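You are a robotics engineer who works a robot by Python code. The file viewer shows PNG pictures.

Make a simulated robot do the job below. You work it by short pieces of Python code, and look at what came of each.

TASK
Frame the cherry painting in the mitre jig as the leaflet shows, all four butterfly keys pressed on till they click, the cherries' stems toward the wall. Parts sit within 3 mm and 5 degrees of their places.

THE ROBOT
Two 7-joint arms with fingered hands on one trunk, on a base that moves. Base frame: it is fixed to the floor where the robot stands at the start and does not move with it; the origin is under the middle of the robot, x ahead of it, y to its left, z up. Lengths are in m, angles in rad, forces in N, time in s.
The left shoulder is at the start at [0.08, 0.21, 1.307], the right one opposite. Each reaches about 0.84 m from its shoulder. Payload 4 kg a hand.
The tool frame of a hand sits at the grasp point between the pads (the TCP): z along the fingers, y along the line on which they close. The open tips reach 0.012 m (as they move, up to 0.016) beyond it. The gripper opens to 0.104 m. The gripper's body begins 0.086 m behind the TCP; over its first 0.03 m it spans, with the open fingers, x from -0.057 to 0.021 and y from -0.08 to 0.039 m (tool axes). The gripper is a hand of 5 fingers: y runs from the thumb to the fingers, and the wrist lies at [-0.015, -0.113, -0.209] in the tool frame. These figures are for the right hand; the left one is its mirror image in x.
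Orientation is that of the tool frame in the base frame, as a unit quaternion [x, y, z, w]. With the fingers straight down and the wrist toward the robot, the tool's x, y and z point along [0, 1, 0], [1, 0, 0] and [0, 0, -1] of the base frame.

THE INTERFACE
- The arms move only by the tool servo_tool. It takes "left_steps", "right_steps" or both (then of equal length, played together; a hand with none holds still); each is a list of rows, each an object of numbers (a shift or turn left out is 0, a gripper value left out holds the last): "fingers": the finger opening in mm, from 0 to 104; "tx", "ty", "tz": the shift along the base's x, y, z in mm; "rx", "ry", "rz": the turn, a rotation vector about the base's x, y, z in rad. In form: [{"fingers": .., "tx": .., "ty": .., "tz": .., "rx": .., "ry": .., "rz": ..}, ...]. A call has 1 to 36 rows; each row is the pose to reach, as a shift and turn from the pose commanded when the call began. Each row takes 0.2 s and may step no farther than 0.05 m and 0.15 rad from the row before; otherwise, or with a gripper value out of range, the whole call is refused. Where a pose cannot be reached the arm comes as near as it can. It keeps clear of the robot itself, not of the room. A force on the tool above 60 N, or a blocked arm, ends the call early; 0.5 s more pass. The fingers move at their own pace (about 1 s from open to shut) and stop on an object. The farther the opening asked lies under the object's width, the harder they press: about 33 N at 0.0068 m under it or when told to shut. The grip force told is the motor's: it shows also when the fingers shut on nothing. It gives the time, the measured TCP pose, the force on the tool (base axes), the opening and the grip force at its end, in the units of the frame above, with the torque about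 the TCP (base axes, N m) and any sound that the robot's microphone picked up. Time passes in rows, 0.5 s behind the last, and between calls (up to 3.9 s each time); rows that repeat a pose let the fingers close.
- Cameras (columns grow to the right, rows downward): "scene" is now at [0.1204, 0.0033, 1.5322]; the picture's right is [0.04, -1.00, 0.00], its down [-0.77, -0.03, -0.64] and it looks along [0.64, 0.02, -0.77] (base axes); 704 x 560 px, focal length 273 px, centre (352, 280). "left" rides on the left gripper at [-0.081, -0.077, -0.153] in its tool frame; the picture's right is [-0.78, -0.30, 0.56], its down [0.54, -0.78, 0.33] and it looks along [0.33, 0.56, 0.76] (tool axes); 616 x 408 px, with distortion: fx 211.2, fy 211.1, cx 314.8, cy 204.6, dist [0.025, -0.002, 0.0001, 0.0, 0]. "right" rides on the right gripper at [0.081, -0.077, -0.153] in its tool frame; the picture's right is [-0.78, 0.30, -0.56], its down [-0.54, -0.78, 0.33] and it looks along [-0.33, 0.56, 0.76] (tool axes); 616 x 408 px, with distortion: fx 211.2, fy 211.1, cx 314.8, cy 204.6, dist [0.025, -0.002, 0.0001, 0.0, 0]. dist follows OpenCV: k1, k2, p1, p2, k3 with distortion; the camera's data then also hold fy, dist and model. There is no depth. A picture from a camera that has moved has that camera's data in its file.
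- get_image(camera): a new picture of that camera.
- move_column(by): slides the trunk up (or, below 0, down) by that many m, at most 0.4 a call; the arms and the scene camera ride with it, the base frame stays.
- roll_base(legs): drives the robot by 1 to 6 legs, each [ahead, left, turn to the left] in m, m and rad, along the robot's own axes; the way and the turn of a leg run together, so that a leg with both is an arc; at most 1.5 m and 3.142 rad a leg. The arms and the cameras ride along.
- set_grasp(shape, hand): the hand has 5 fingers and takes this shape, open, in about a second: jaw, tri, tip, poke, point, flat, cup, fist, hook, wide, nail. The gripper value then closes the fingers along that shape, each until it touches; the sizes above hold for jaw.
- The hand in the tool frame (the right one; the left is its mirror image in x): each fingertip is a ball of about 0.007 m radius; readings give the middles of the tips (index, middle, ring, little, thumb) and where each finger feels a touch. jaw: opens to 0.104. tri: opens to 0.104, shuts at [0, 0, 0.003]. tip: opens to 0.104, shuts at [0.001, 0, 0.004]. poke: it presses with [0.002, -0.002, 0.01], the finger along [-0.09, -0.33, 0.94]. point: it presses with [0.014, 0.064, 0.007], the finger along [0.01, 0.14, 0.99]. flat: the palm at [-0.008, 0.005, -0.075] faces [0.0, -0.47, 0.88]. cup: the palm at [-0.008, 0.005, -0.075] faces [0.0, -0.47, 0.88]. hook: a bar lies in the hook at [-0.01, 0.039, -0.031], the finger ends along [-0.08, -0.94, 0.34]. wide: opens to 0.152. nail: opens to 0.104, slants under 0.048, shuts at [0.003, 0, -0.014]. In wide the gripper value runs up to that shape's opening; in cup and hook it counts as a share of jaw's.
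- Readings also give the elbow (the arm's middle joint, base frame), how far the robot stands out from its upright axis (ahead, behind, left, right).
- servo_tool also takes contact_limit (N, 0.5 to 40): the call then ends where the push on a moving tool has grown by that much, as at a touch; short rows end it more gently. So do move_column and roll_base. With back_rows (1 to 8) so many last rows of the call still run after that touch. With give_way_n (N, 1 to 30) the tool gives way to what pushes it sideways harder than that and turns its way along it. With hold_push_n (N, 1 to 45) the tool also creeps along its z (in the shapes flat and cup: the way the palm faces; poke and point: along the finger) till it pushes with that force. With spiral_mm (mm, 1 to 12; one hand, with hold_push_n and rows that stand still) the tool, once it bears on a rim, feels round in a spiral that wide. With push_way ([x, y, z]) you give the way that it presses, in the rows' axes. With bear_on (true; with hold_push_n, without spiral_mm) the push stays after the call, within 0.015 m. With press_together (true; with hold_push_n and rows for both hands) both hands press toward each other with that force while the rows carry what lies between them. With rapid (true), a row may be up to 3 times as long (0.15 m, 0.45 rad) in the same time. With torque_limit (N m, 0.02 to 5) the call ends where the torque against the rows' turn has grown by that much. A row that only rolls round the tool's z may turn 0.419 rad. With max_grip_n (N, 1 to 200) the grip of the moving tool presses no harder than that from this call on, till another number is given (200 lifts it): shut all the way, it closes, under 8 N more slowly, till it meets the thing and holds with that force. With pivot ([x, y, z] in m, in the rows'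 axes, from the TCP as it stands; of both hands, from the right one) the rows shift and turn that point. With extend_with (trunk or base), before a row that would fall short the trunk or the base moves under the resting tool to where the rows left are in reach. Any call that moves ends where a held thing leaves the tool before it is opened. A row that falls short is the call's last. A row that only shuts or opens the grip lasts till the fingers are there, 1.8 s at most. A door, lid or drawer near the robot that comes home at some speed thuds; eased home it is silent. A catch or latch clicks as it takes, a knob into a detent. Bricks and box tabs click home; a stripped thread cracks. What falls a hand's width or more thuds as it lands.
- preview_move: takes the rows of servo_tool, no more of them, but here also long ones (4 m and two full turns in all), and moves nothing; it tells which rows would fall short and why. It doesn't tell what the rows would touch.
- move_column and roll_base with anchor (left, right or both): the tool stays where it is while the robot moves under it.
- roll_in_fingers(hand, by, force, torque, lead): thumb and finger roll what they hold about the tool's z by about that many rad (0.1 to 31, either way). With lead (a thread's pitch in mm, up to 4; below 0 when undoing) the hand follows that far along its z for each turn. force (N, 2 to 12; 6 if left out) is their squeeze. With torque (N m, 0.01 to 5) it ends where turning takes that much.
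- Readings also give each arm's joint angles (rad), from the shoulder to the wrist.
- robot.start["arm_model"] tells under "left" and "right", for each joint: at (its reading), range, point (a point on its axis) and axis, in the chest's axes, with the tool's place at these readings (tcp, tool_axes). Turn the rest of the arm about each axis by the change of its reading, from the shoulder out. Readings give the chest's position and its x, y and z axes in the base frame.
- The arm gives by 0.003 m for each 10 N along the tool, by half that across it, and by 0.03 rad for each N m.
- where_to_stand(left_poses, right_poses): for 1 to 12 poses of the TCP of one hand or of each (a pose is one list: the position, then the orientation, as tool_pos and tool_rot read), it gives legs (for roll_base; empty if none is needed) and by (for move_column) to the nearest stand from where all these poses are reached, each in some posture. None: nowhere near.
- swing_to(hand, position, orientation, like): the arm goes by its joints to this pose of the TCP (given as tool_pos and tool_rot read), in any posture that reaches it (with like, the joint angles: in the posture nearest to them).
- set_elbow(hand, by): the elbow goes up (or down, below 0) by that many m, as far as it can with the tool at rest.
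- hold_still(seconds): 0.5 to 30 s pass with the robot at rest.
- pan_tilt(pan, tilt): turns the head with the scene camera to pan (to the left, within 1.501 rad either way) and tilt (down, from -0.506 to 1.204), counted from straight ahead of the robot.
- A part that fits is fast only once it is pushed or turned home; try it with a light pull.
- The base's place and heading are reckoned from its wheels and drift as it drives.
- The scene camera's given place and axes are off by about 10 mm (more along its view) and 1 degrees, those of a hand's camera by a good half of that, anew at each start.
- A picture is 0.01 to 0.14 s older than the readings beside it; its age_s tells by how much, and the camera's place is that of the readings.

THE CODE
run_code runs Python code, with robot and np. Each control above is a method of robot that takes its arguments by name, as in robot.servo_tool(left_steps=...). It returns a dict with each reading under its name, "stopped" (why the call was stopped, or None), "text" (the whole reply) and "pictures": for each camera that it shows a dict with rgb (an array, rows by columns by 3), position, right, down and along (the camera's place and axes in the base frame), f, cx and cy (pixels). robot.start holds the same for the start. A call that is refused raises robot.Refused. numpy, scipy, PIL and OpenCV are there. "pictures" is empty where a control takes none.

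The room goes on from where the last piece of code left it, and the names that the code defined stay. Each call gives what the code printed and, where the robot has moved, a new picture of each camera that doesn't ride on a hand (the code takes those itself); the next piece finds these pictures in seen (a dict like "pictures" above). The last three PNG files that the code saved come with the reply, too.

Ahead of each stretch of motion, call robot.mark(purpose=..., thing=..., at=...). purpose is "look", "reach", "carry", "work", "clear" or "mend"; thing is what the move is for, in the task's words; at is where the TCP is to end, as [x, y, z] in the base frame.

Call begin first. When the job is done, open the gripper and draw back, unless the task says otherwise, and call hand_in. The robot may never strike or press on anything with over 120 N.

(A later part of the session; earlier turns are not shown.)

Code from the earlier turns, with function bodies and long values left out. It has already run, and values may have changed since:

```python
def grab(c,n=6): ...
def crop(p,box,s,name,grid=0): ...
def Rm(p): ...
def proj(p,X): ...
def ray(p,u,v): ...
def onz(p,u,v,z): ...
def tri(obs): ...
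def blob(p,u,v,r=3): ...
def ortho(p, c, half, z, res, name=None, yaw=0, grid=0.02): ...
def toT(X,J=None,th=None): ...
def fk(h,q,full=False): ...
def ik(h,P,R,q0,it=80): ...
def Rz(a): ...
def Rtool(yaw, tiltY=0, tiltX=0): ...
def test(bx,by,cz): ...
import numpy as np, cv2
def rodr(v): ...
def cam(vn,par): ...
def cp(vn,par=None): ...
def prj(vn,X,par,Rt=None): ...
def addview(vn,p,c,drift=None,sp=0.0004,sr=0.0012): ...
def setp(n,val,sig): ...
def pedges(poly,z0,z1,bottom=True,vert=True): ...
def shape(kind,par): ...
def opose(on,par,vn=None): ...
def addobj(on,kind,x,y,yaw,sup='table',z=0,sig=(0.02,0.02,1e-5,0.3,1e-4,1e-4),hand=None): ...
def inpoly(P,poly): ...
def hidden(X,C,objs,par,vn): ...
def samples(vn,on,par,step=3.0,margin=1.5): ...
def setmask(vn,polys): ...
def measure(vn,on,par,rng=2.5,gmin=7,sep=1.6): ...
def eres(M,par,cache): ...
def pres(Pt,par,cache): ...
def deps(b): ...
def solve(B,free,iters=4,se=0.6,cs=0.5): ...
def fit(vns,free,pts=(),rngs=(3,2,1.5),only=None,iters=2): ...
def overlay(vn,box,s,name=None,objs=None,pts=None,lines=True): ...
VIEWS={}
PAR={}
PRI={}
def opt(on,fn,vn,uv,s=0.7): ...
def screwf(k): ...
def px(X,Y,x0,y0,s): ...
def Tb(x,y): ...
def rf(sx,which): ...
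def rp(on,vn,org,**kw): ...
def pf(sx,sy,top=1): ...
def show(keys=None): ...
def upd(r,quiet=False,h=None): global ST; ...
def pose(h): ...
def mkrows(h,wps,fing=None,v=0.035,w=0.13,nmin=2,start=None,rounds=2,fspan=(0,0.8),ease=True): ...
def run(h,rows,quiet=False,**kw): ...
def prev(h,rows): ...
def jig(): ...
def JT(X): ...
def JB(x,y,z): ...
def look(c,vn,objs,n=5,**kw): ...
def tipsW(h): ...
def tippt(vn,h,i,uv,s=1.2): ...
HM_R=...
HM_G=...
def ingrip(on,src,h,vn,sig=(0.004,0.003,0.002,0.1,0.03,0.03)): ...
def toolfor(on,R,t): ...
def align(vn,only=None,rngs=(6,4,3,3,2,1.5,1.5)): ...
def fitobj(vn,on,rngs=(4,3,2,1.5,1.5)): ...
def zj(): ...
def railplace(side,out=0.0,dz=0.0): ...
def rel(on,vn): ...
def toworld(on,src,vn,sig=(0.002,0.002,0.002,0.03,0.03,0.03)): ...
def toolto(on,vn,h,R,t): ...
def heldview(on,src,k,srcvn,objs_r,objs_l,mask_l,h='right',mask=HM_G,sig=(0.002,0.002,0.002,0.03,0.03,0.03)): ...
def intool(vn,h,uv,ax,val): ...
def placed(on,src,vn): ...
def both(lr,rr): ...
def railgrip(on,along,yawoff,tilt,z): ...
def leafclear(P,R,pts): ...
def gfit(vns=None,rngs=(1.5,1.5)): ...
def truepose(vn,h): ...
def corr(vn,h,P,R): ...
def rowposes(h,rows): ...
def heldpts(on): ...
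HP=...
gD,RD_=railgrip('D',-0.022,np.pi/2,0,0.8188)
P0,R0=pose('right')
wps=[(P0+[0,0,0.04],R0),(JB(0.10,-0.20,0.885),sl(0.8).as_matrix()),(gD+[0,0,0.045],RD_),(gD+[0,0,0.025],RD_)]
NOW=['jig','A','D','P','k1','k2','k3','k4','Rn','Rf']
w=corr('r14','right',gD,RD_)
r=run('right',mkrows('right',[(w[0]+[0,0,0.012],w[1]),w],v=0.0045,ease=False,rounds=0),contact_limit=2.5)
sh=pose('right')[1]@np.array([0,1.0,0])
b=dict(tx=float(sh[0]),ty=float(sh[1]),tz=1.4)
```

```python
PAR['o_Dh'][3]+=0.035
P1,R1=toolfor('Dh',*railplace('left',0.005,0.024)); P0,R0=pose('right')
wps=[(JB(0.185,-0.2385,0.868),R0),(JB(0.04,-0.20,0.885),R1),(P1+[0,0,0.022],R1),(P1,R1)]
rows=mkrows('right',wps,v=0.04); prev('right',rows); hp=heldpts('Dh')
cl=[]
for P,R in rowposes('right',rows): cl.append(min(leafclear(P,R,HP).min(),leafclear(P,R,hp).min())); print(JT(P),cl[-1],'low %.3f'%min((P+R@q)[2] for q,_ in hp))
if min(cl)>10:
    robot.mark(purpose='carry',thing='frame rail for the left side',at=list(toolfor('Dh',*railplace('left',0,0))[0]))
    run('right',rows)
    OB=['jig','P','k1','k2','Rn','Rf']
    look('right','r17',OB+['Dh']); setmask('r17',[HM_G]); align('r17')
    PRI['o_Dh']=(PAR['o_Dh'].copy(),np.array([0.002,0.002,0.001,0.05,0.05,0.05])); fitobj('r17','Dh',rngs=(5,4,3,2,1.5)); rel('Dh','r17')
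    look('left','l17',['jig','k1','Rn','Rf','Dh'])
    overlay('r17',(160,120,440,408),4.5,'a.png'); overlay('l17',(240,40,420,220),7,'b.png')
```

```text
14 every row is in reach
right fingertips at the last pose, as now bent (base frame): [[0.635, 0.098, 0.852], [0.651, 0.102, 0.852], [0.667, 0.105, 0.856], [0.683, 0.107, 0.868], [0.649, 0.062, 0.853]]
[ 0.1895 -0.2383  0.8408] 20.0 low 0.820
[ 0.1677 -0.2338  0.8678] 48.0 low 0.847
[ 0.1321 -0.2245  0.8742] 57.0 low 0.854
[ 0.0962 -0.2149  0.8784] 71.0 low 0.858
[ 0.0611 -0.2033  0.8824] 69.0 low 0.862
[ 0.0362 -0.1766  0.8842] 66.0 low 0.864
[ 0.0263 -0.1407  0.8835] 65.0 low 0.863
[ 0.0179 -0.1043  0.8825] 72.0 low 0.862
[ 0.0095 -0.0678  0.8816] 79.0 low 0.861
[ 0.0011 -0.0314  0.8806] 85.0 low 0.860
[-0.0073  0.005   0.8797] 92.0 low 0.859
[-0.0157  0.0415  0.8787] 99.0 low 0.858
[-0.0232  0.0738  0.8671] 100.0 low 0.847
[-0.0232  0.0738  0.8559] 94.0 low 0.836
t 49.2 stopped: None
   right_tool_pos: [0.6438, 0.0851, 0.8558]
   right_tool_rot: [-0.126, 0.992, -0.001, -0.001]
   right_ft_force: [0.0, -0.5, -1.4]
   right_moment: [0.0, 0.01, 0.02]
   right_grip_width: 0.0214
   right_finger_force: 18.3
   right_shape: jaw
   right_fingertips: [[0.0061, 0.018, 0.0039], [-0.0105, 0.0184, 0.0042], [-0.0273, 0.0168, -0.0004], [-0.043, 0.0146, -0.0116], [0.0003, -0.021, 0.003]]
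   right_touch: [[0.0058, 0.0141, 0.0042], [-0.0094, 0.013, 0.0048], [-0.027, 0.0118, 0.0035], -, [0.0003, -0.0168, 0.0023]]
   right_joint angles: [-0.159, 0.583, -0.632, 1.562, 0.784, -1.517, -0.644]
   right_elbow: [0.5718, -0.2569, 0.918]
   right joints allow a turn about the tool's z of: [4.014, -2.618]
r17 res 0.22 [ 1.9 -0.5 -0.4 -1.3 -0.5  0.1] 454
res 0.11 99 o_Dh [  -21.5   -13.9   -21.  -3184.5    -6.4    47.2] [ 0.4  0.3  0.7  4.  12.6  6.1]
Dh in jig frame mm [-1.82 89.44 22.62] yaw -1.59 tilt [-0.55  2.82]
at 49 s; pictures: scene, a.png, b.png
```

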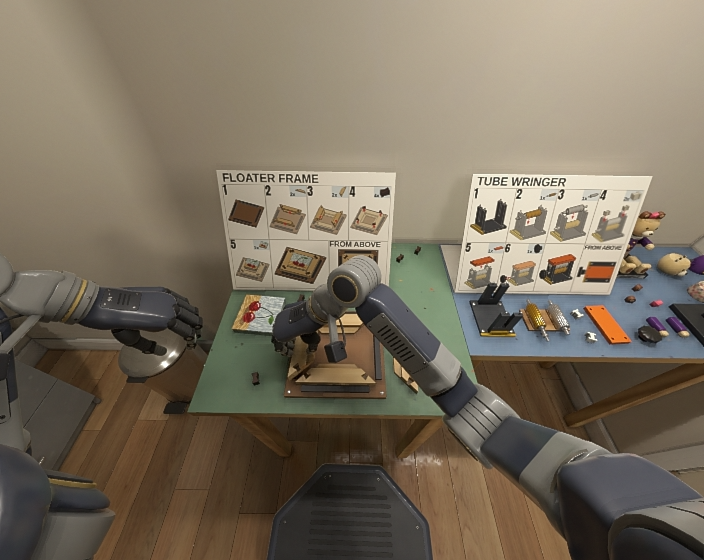

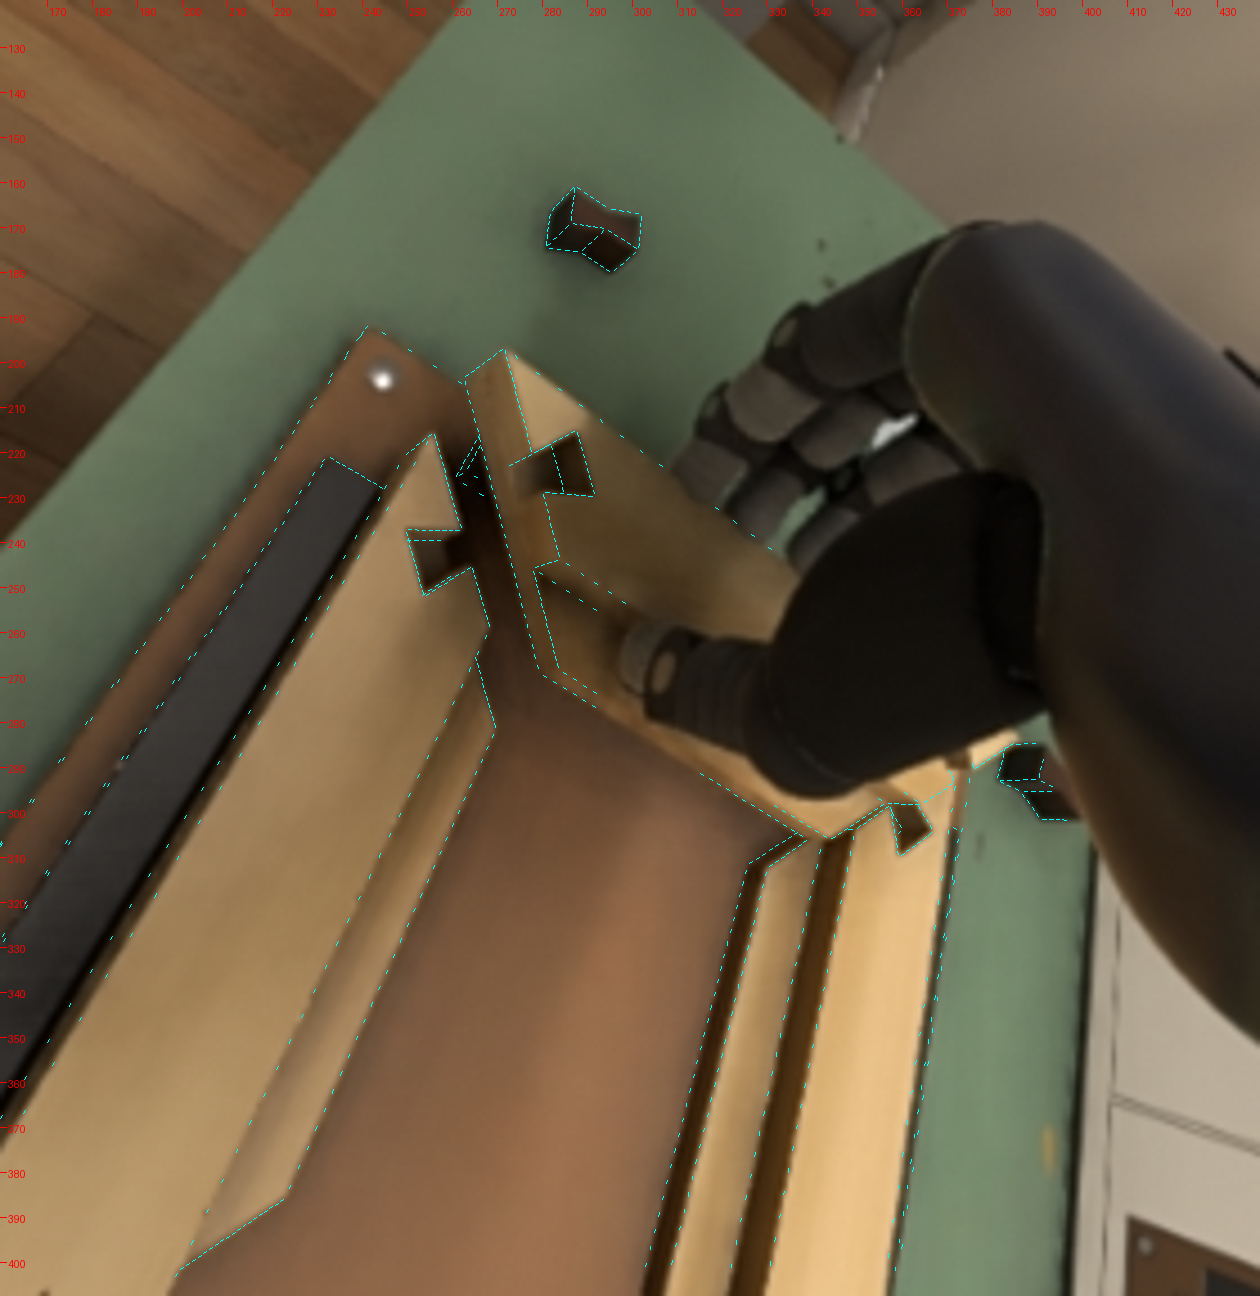

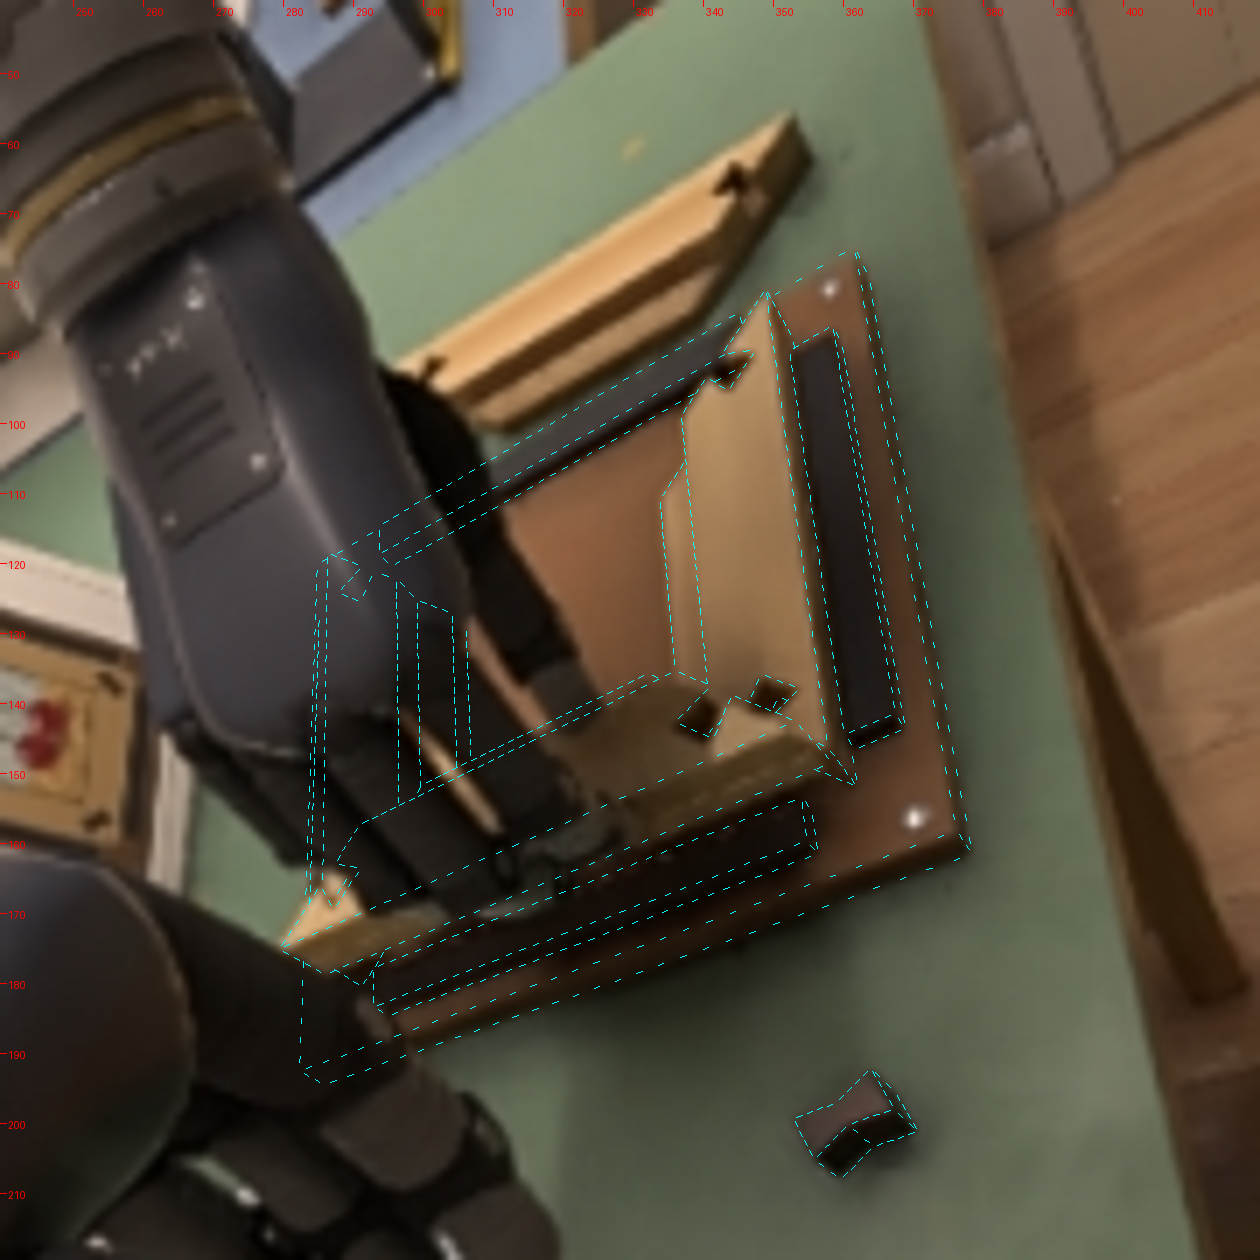

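```python
toworld('D17','Dh','r17',sig=(0.003,0.003,0.003,0.05,0.05,0.05)); VIEWS['r17']['objs'][-1]='D17'; VIEWS['l17']['objs'][-1]='D17'
setmask('l17',[[(240,40),(285,60),(310,100),(326,140),(330,162),(312,173),(290,172),(285,163),(240,150)],[(240,160),(270,168),(292,180),(325,205),(325,300),(240,300)]])
align('l17',only=['jig','k1','Rn']); fitobj(['r17','l17'],'D17'); rel('D17','r17')
wp=[toolto('D17','r17','right',*railplace('left',o,z)) for o,z in [(0.005,0.017),(0.003,0.0105),(-0.0002,0.009),(-0.0001,-0.003)]]
rows=mkrows('right',wp,v=0.003,w=0.02,ease=False,rounds=0); print(len(rows))
run('right',rows,contact_limit=4)
ML=[[(240,40),(285,60),(310,100),(328,140),(333,162),(315,176),(292,172),(285,163),(240,150)],[(240,160),(270,168),(292,180),(325,205),(325,300),(240,300)]]
heldview('D18','D17',18,'r17',OB,['jig','k1','Rn'],ML,sig=(0.003,0.003,0.003,0.05,0.05,0.05))
for on in ('Rn','Rf'): PRI['o_'+on]=(PAR['o_'+on].copy(),PRI['o_'+on][1]); fitobj('r18',on); rel(on,'r18')
overlay('r18',(160,120,440,408),4.5,'a.png'); overlay('l18',(240,40,420,220),7,'b.png')
```

```text
l17 res 0.21 [-0.  -0.1  0.2 -1.  -0.4 -0.1] 300
res 0.11 137 o_D17 [663.4 103.5 833.4 205.7 -14.4  44.2] [ 0.2  0.2  0.3  2.2 11.2  3.5]
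D17 in jig frame mm [-1.43 89.69 21.77] yaw -1.83 tilt [-0.82  2.53]
11
t 52.1 stopped: stopped in row 11 (right hand): the force on the tool changed by as much as was asked; the commanded pose now lies on the row's line, as far along as the tool got
   right_tool_pos: [0.648, 0.0755, 0.8322]
   right_tool_rot: [-0.138, 0.99, 0.008, 0.02]
   right_ft_force: [-0.9, 0.8, 0.4]
   right_moment: [0.01, -0.02, 0.01]
   right_grip_width: 0.0214
   right_finger_force: 17.7
   right_shape: jaw
   right_fingertips: [[0.0061, 0.018, 0.0039], [-0.0105, 0.0184, 0.0042], [-0.0273, 0.0168, -0.0004], [-0.043, 0.0146, -0.0116], [-0.0007, -0.0213, 0.0024]]
   right_touch: [[0.0062, 0.014, 0.004], [-0.0107, 0.0131, 0.003], [-0.0269, 0.0132, 0.0036], -, [-0.0015, -0.0171, 0.0035]]
   right_joint angles: [-0.11, 0.506, -0.648, 1.578, 0.754, -1.468, -0.75]
   right_elbow: [0.555, -0.271, 0.9076]
   right joints allow a turn about the tool's z of: [2.269, -2.618]
   stopped in row 11 (right hand): the force on the tool changed by as much as was asked; the commanded pose now lies on the row's line, as far along as the tool got
r18 res 0.36 [ 0.7  0.7 -1.5 -0.5  4.2  0.9] 471
l18 res 0.23 [ 0.  -0.1  0.2 -0.9 -0.4 -0.1] 301
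res 0.15 89 o_D18 [667.9  94.7 811.6 237.3   4.4   4.8] [ 0.3  0.4  0.4  3.2 16.   5.7]
D18 in jig frame mm [ 0.94 80.09 -0.03] yaw 0.00 tilt [0.25 0.27]
res 0.14 135 o_Rn [ 605.8   -3.7    0.  1808.1    0.     0. ] [0.  0.1 0.  1.3 0.  0. ]
Rn in jig frame mm [-82.58  -0.99   0.  ] yaw 90.00 tilt [0. 0.]
res 0.11 139 o_Rf [  765.8    34.6     0.  -1330.9     0.      0. ] [0.1 0.4 0.  2.7 0.  0. ]
Rf in jig frame mm [81.91 -1.4   0.  ] yaw -89.85 tilt [0. 0.]
at 52 s; pictures: scene, a.png, b.png
```

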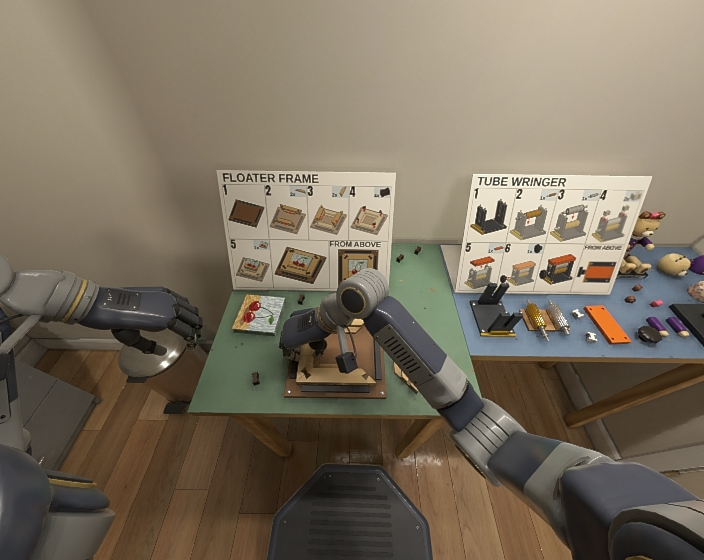

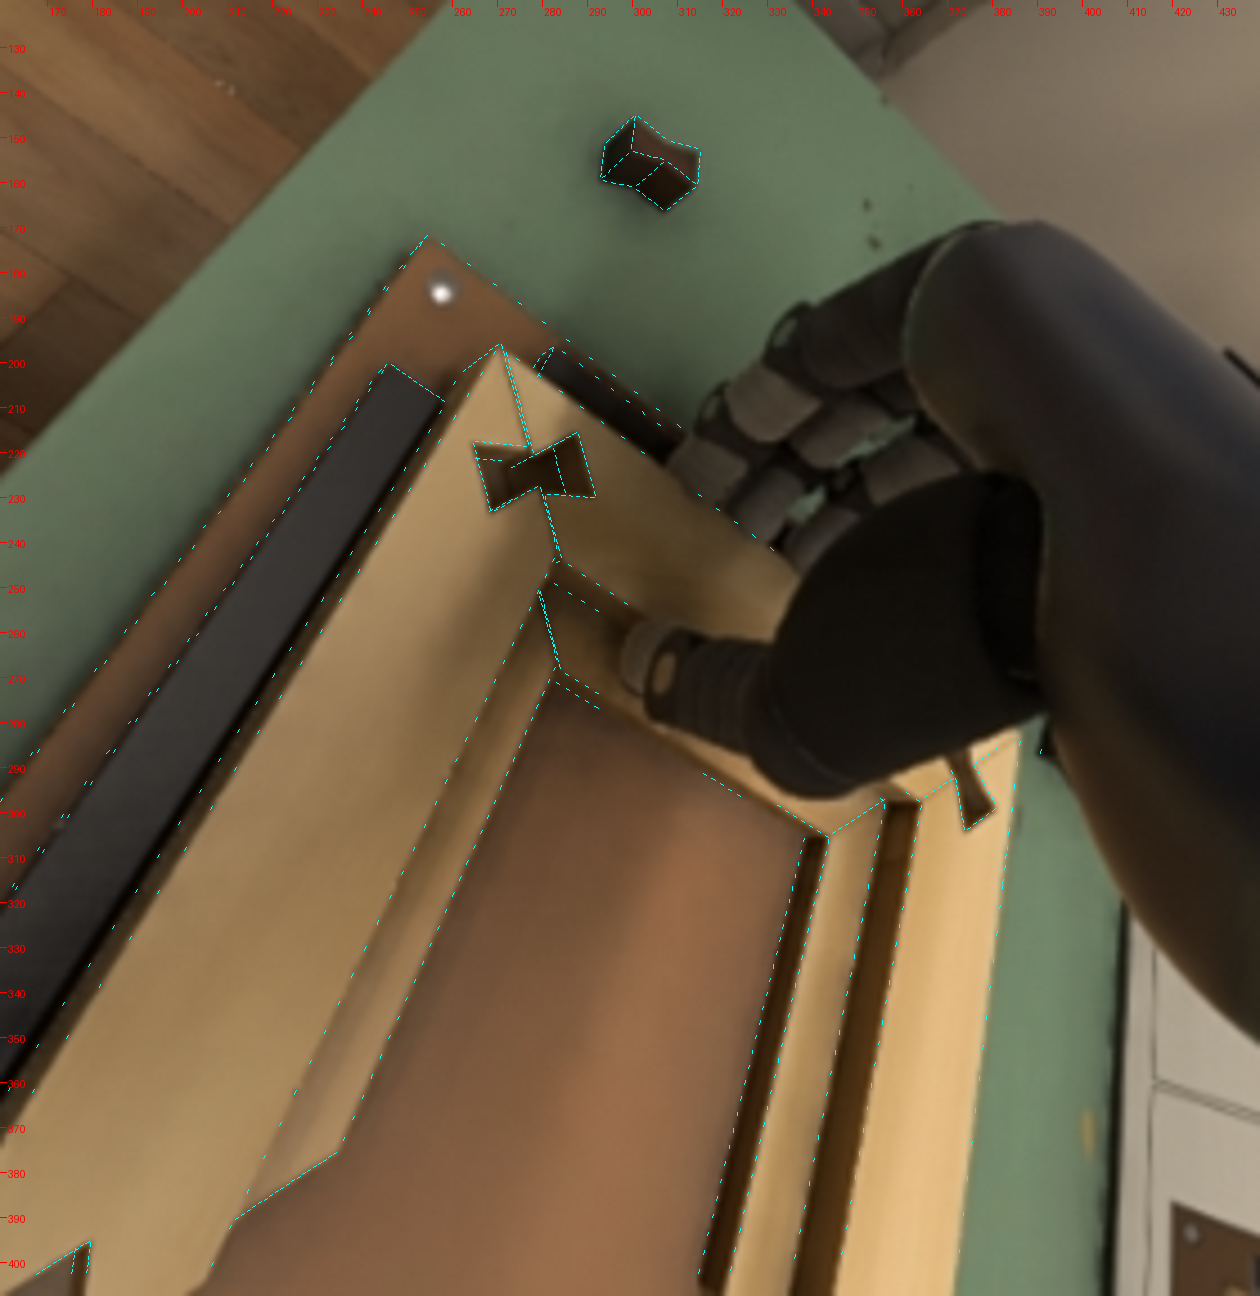

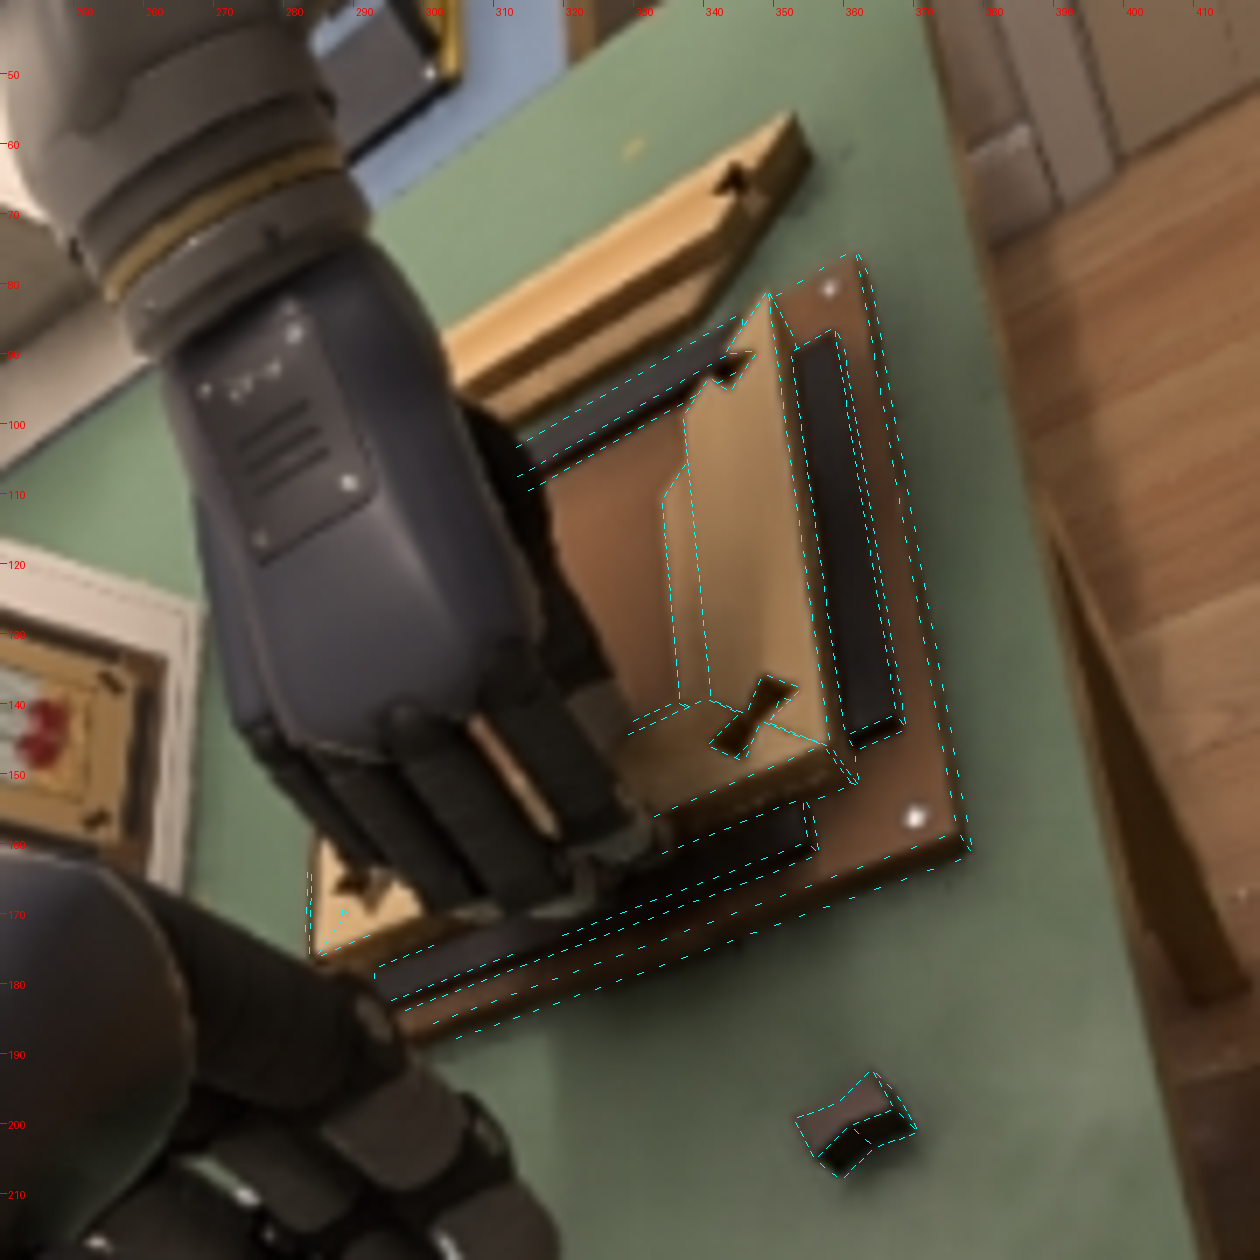

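```python
placed('Rl','D18','r18')
for vn in ('r18','l18'): VIEWS[vn]['objs'][-1]='Rl'
def railfit(vns,rails,rngs=(2.5,2,1.5,1.5)):
    for on in rails: PRI['o_'+on]=(PAR['o_'+on].copy(),PRI['o_'+on][1])
    e,B=fit(vns,['v_'+v for v in vns]+['o_'+o for o in rails],rngs=rngs,iters=3); print('res %.2f'%e,[np.round(PAR['v_'+v]*1000,1) for v in vns])
    for on in rails: rel(on,vns[0])
railfit(['r18','l18'],['Rn','Rf','Rl'])
w=toolto('Rl','r18','right',*railplace('left',0.0003,0.0))
rows=mkrows('right',[w],v=0.002,w=0.02,ease=False,rounds=0); print(rows[-1])
run('right',rows)
look('right','r19',OB+['Rl']); setmask('r19',[HM_G]); align('r19',only=['jig','P','k1','k2','Rn','Rf']); fitobj('r19','Rl'); 
look('left','l19',['jig','k1','Rn','Rl']); setmask('l19',ML); align('l19',only=['jig','k1','Rn'])
railfit(['r19','l19'],['Rn','Rf','Rl'])
```

```text
res 0.17 [array([ 0. ,  0.1, -0.4,  0.1,  1.2,  0.7]), array([-0. , -0.1,  0.2, -1. , -0.3, -0.2])]
Rn in jig frame mm [-82.48  -1.7    0.  ] yaw 90.02 tilt [0. 0.]
Rf in jig frame mm [83.11 -1.18  0.  ] yaw -90.07 tilt [0. 0.]
Rl in jig frame mm [ 1.23 80.1   0.  ] yaw -0.18 tilt [0. 0.]
{'tx': -1.6666573180846855, 'ty': 1.8224044636880044, 'tz': 0.0, 'rx': -2.9624659964106716e-18, 'ry': -3.8338880728062484e-18, 'rz': 0.003068029100433137}
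t 52.8 stopped: None
   right_tool_pos: [0.6462, 0.076, 0.8327]
   right_tool_rot: [-0.143, 0.99, 0.009, 0.02]
   right_ft_force: [1.0, 0.2, -0.6]
   right_moment: [0.01, -0.02, 0.01]
   right_grip_width: 0.0214
   right_finger_force: 17.8
   right_shape: jaw
   right_fingertips: [[0.0061, 0.018, 0.0039], [-0.0105, 0.0184, 0.0042], [-0.0273, 0.0168, -0.0004], [-0.043, 0.0146, -0.0116], [-0.0007, -0.0213, 0.0024]]
   right_touch: [[0.0057, 0.0139, 0.004], [-0.0107, 0.0136, 0.0042], [-0.0273, 0.0121, 0.0029], -, [-0.0016, -0.0171, 0.0031]]
   right_joint angles: [-0.113, 0.508, -0.648, 1.576, 0.759, -1.47, -0.756]
   right_elbow: [0.5556, -0.2708, 0.9064]
   right joints allow a turn about the tool's z of: [4.014, -2.618]
r19 res 0.17 [ 0.6 -0.9 -0.3 -1.8  0.6  0.7] 446
res 0.18 74 o_Rl [666.7  95.7   0.  238.1   0.    0. ] [0.2 0.1 0.  2.6 0.  0. ]
l19 res 0.20 [-0.  -0.1  0.2 -1.  -0.4 -0.1] 300
res 0.17 [array([ 0.5, -0.6, -0.5, -1.4,  0.1,  0.2]), array([-0. , -0. ,  0.1, -0.8, -0.4, -0.1])]
Rn in jig frame mm [-82.52  -1.03   0.  ] yaw 89.98 tilt [0. 0.]
Rf in jig frame mm [83.07 -1.51  0.  ] yaw -90.07 tilt [0. 0.]
Rl in jig frame mm [-0.13 81.57  0.  ] yaw 0.08 tilt [0. 0.]
at 53 s; pictures: scene
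```

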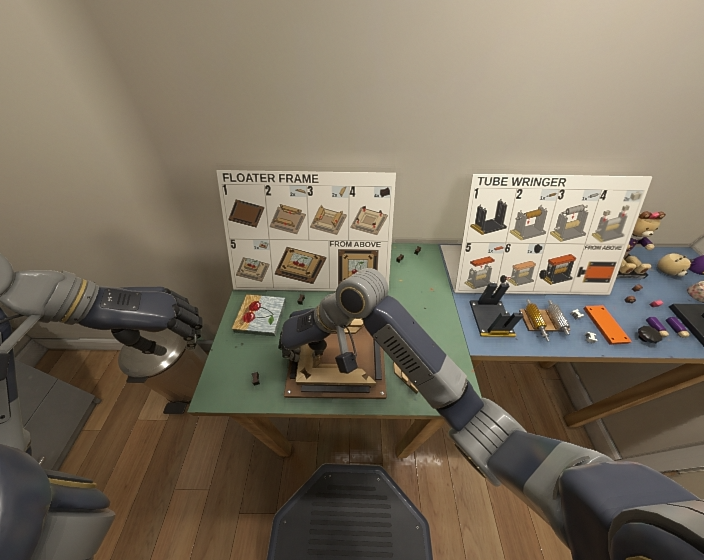

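```python
P0,R0=pose('right')
robot.mark(purpose='clear',thing='frame rail for the left side',at=list(P0+[0,0,0.04]))
run('right',[dict(fingers=37)],quiet=True)
gA,RA=railgrip('A',0.005,-np.pi/2,0,0.8206); print(JT(gA),np.degrees(np.arctan2(RA[1,1],RA[0,1])-jig()[1]))
robot.mark(purpose='reach',thing='frame rail for the right side',at=list(gA))
run('right',mkrows('right',[(P0+[0,0,0.04],R0),(gA+[0,0,0.05],RA),(gA+[0,0,0.022],RA)],v=0.04))
NOW=['jig','A','P','k1','k2','Rn','Rf','Rl']
look('right','r20',NOW); setmask('r20',[HM_R]); align('r20')
look('left','l20',['jig','k1','Rn','Rf','Rl']); setmask('l20',[[(262,160),(325,205),(325,240),(335,255),(335,300),(200,300)],[(240,0),(360,0),(345,80),(290,105),(240,105)]]); align('l20')
look('scene','s20',['jig','P','k1','k2','Rn','Rf','Rl']); setmask('s20',[[(378,230),(520,230),(520,420),(392,420),(388,350),(378,340)]]); align('s20')
railfit(['r20','l20','s20'],['Rn','Rf','Rl'])
overlay('r20',(100,0,460,330),4,'a.png',pts=tipsW('right')); overlay('s20',(270,280,450,420),7,'b.png')
```

```text
[-0.0173 -0.1559  0.8206] 88.76125873263406
t 56.6 stopped: None
   right_tool_pos: [0.7067, -0.1383, 0.842]
   right_tool_rot: [-0.104, 0.995, 0.001, 0.002]
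   right_ft_force: [0.1, -0.4, 0.6]
   right_moment: [-0.01, 0.01, 0.01]
   right_grip_width: 0.0367
   right_finger_force: 0.0
   right_shape: jaw
   right_fingertips: [[0.0059, 0.0246, 0.0036], [-0.0115, 0.0261, 0.0038], [-0.0274, 0.0261, 0.0001], [-0.0429, 0.0282, -0.0117], [0.0003, -0.0268, 0.003]]
   right_joint angles: [0.422, 0.335, -0.45, 1.787, 0.857, -1.916, -1.18]
   right_elbow: [0.5036, -0.3282, 0.8855]
   right joints allow a turn about the tool's z of: [2.269, -2.793]
r20 res 0.22 [-0.2 -0.2 -0.2  0.2  0.5 -0. ] 634
l20 res 0.20 [-0.1  0.1  0.3 -0.9 -0.8  0.4] 522
s20 res 0.18 [-0.  -0.   0.1 -0.2 -0.2  0.4] 619
res 0.18 [array([-0.2, -0.2, -0.3,  0.4,  0.5,  0.1]), array([-0.1,  0.1,  0.2, -0.9, -0.7, -0. ]), array([-0. , -0.1,  0. , -0.1,  0.1,  0. ])]
Rn in jig frame mm [-82.62  -1.67   0.  ] yaw 89.91 tilt [0. 0.]
Rf in jig frame mm [82.71 -2.27  0.  ] yaw -90.26 tilt [0. 0.]
Rl in jig frame mm [-0.62 81.54  0.  ] yaw -0.02 tilt [0. 0.]
at 57 s; pictures: scene, a.png, b.png
```

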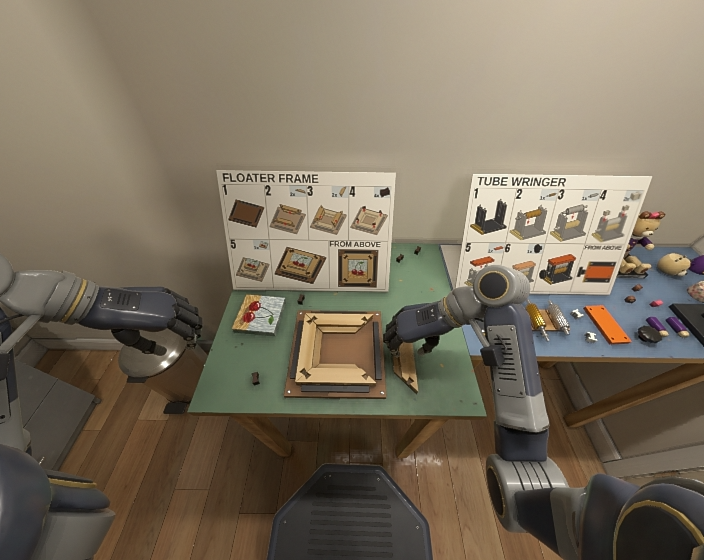

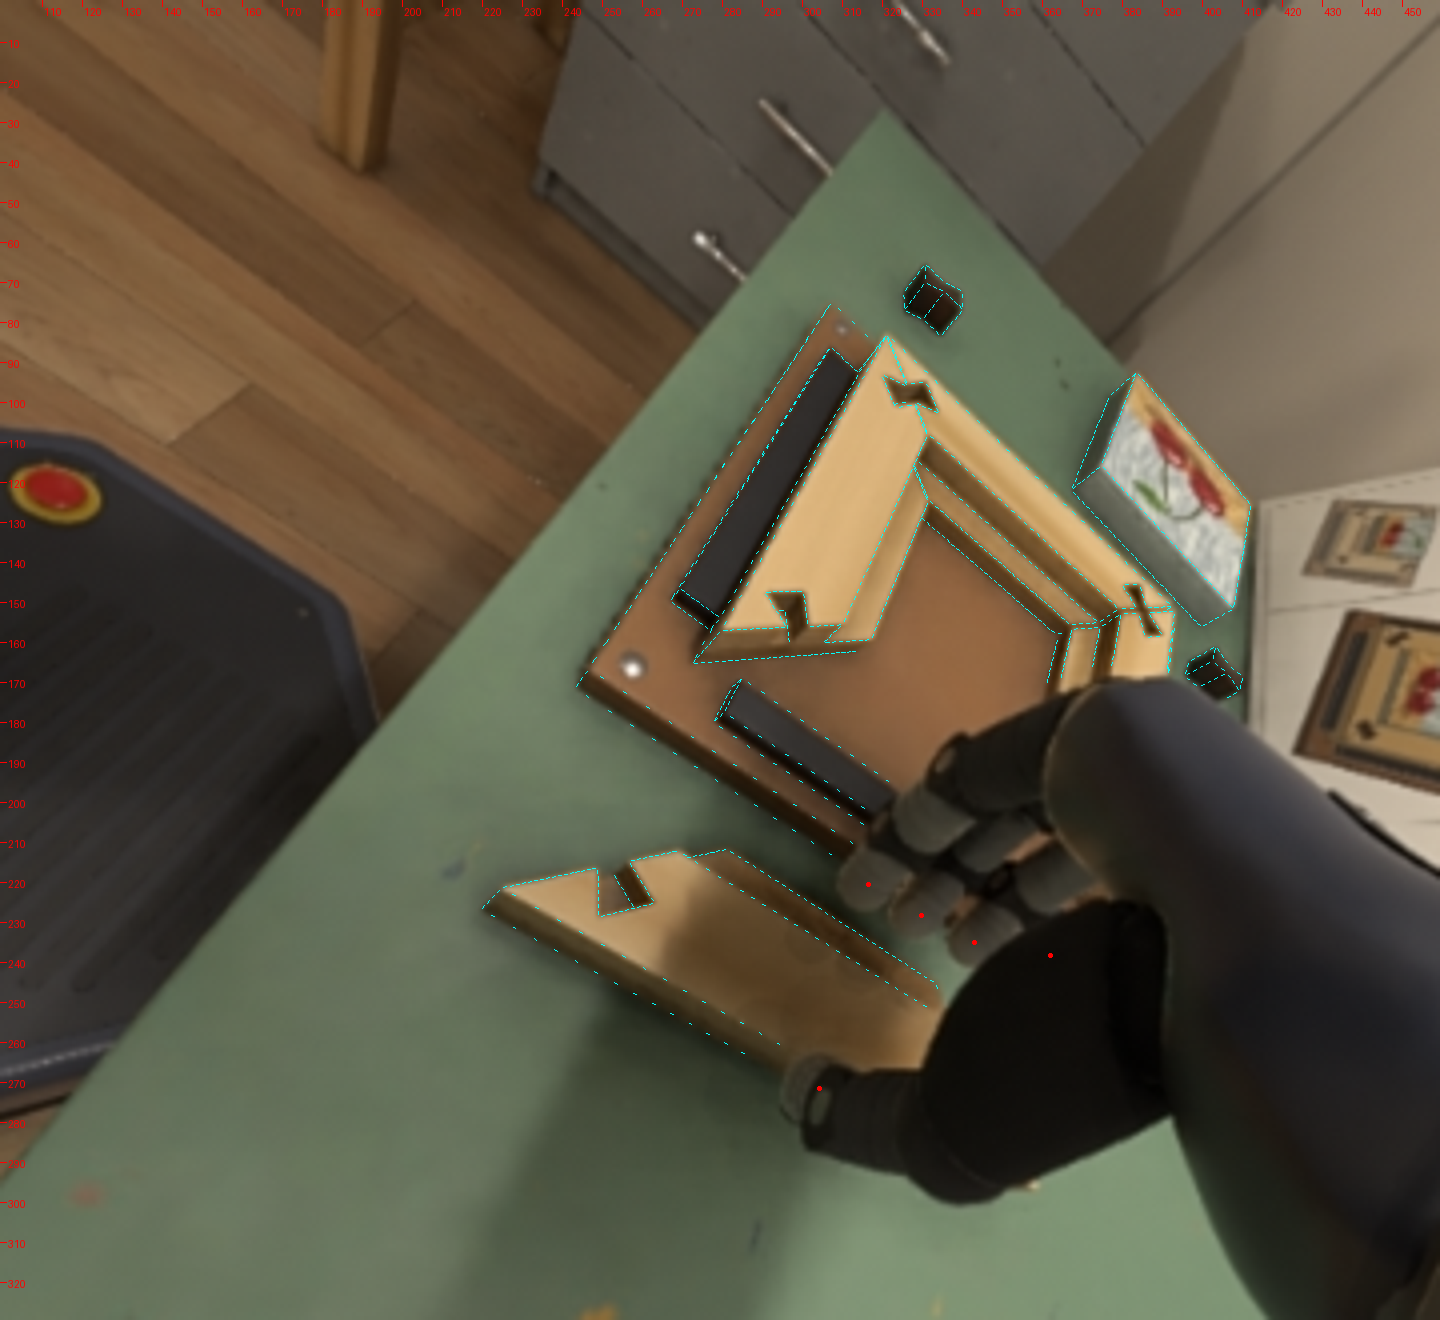

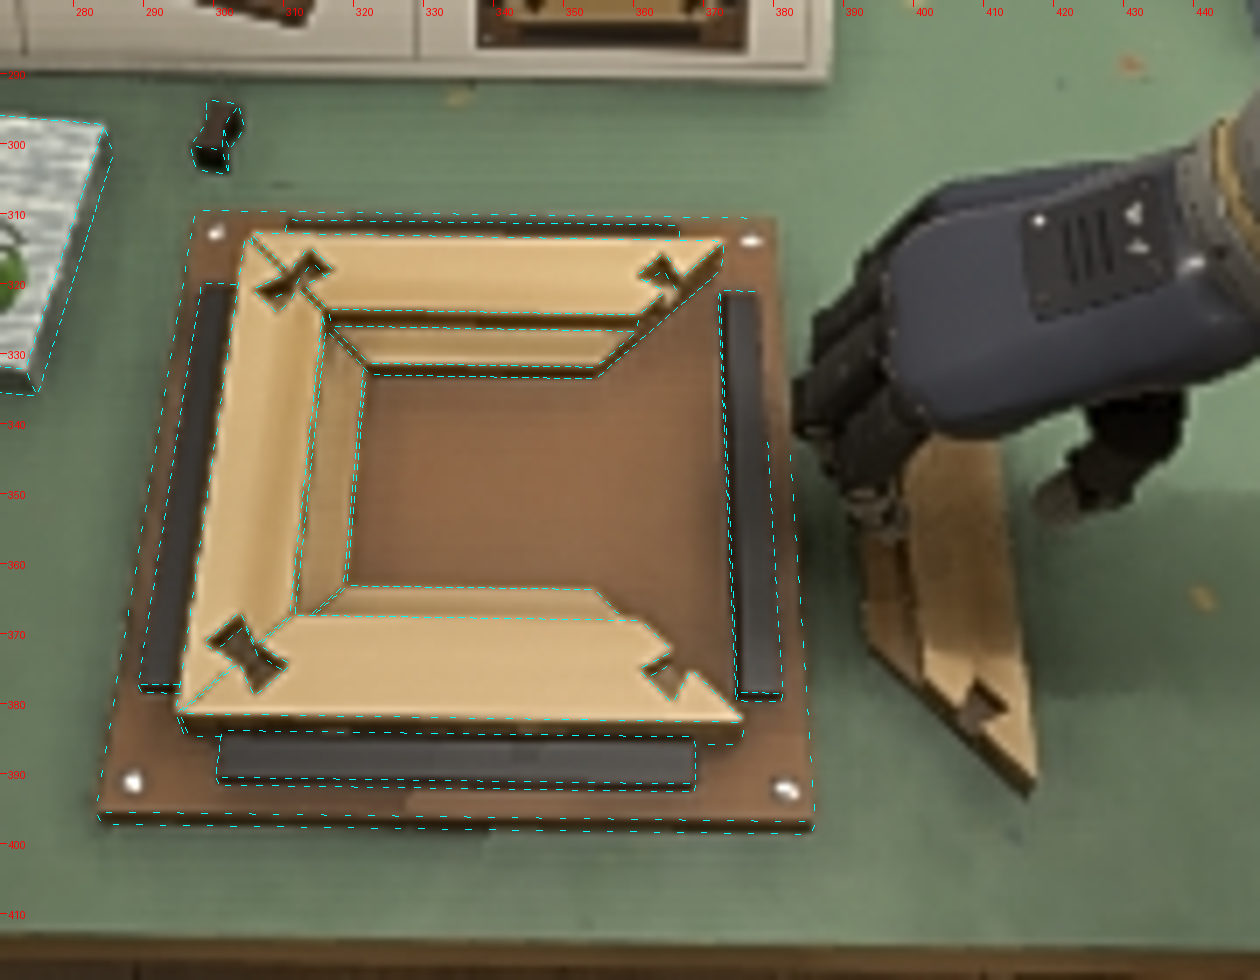

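```python
w=corr('r20','right',gA,RA)
r=run('right',mkrows('right',[(w[0]+[0,0,0.012],w[1]),w],v=0.0045,ease=False,rounds=0),contact_limit=2.5,quiet=True); print(r['stopped'],r['right_tool_pos'],r.get('right_touch'))
if not r['stopped'] or r['right_tool_pos'][2]<0.822:
    run('right',[dict(fingers=12)],max_grip_n=16)
NOW.remove('A')
look('right','r21',NOW); setmask('r21',[HM_G]); align('r21')
ingrip('Ah','A','right','r21',sig=(0.002,0.002,0.0007,0.05,0.01,0.01)); VIEWS['r21']['objs']=NOW+['Ah']; fitobj('r21','Ah',rngs=(6,5,4,3,2,1.5)); rel('Ah','r21')
overlay('r21',(200,180,400,320),6,'a.png',pts=tipsW('right'))
```

```text
None [0.7055, -0.1398, 0.8206] None
t 59.1 stopped: None
   right_tool_pos: [0.7054, -0.1398, 0.8209]
   right_tool_rot: [-0.111, 0.994, 0.001, 0.001]
   right_ft_force: [-0.1, -0.2, -0.6]
   right_mean force: [0.06, -0.05, 0.25]
   right_moment: [0.02, -0.02, -0.03]
   right_grip_width: 0.0248
   right_finger_force: 16.3
   right_shape: jaw
   right_fingertips: [[0.0067, 0.0192, 0.0034], [-0.0113, 0.0198, 0.0034], [-0.0273, 0.0193, 0.0005], [-0.0423, 0.0182, -0.0134], [0.0005, -0.0202, 0.0028]]
   right_touch: [[0.0069, 0.0162, 0.004], [-0.0115, 0.0157, 0.0027], [-0.0269, 0.0138, 0.0015], -, [0.0013, -0.0147, 0.0032]]
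   right_joint angles: [0.431, 0.295, -0.459, 1.752, 0.826, -1.88, -1.246]
   right_elbow: [0.494, -0.3254, 0.8841]
   right joints allow a turn about the tool's z of: [2.443, -2.618]
r21 res 0.19 [-0.2 -0.5 -0.5 -0.4  0.1  0. ] 550
res 0.61 60 o_Ah [ -0.7  14.8 -20.6 -30.3   2.4   5.9] [0.4 0.3 0.7 4.8 9.2 9.1]
Ah in jig frame mm [ -17.53 -171.99  -11.86] yaw 177.41 tilt [0.05 0.45]
at 59 s; pictures: scene, a.png
```

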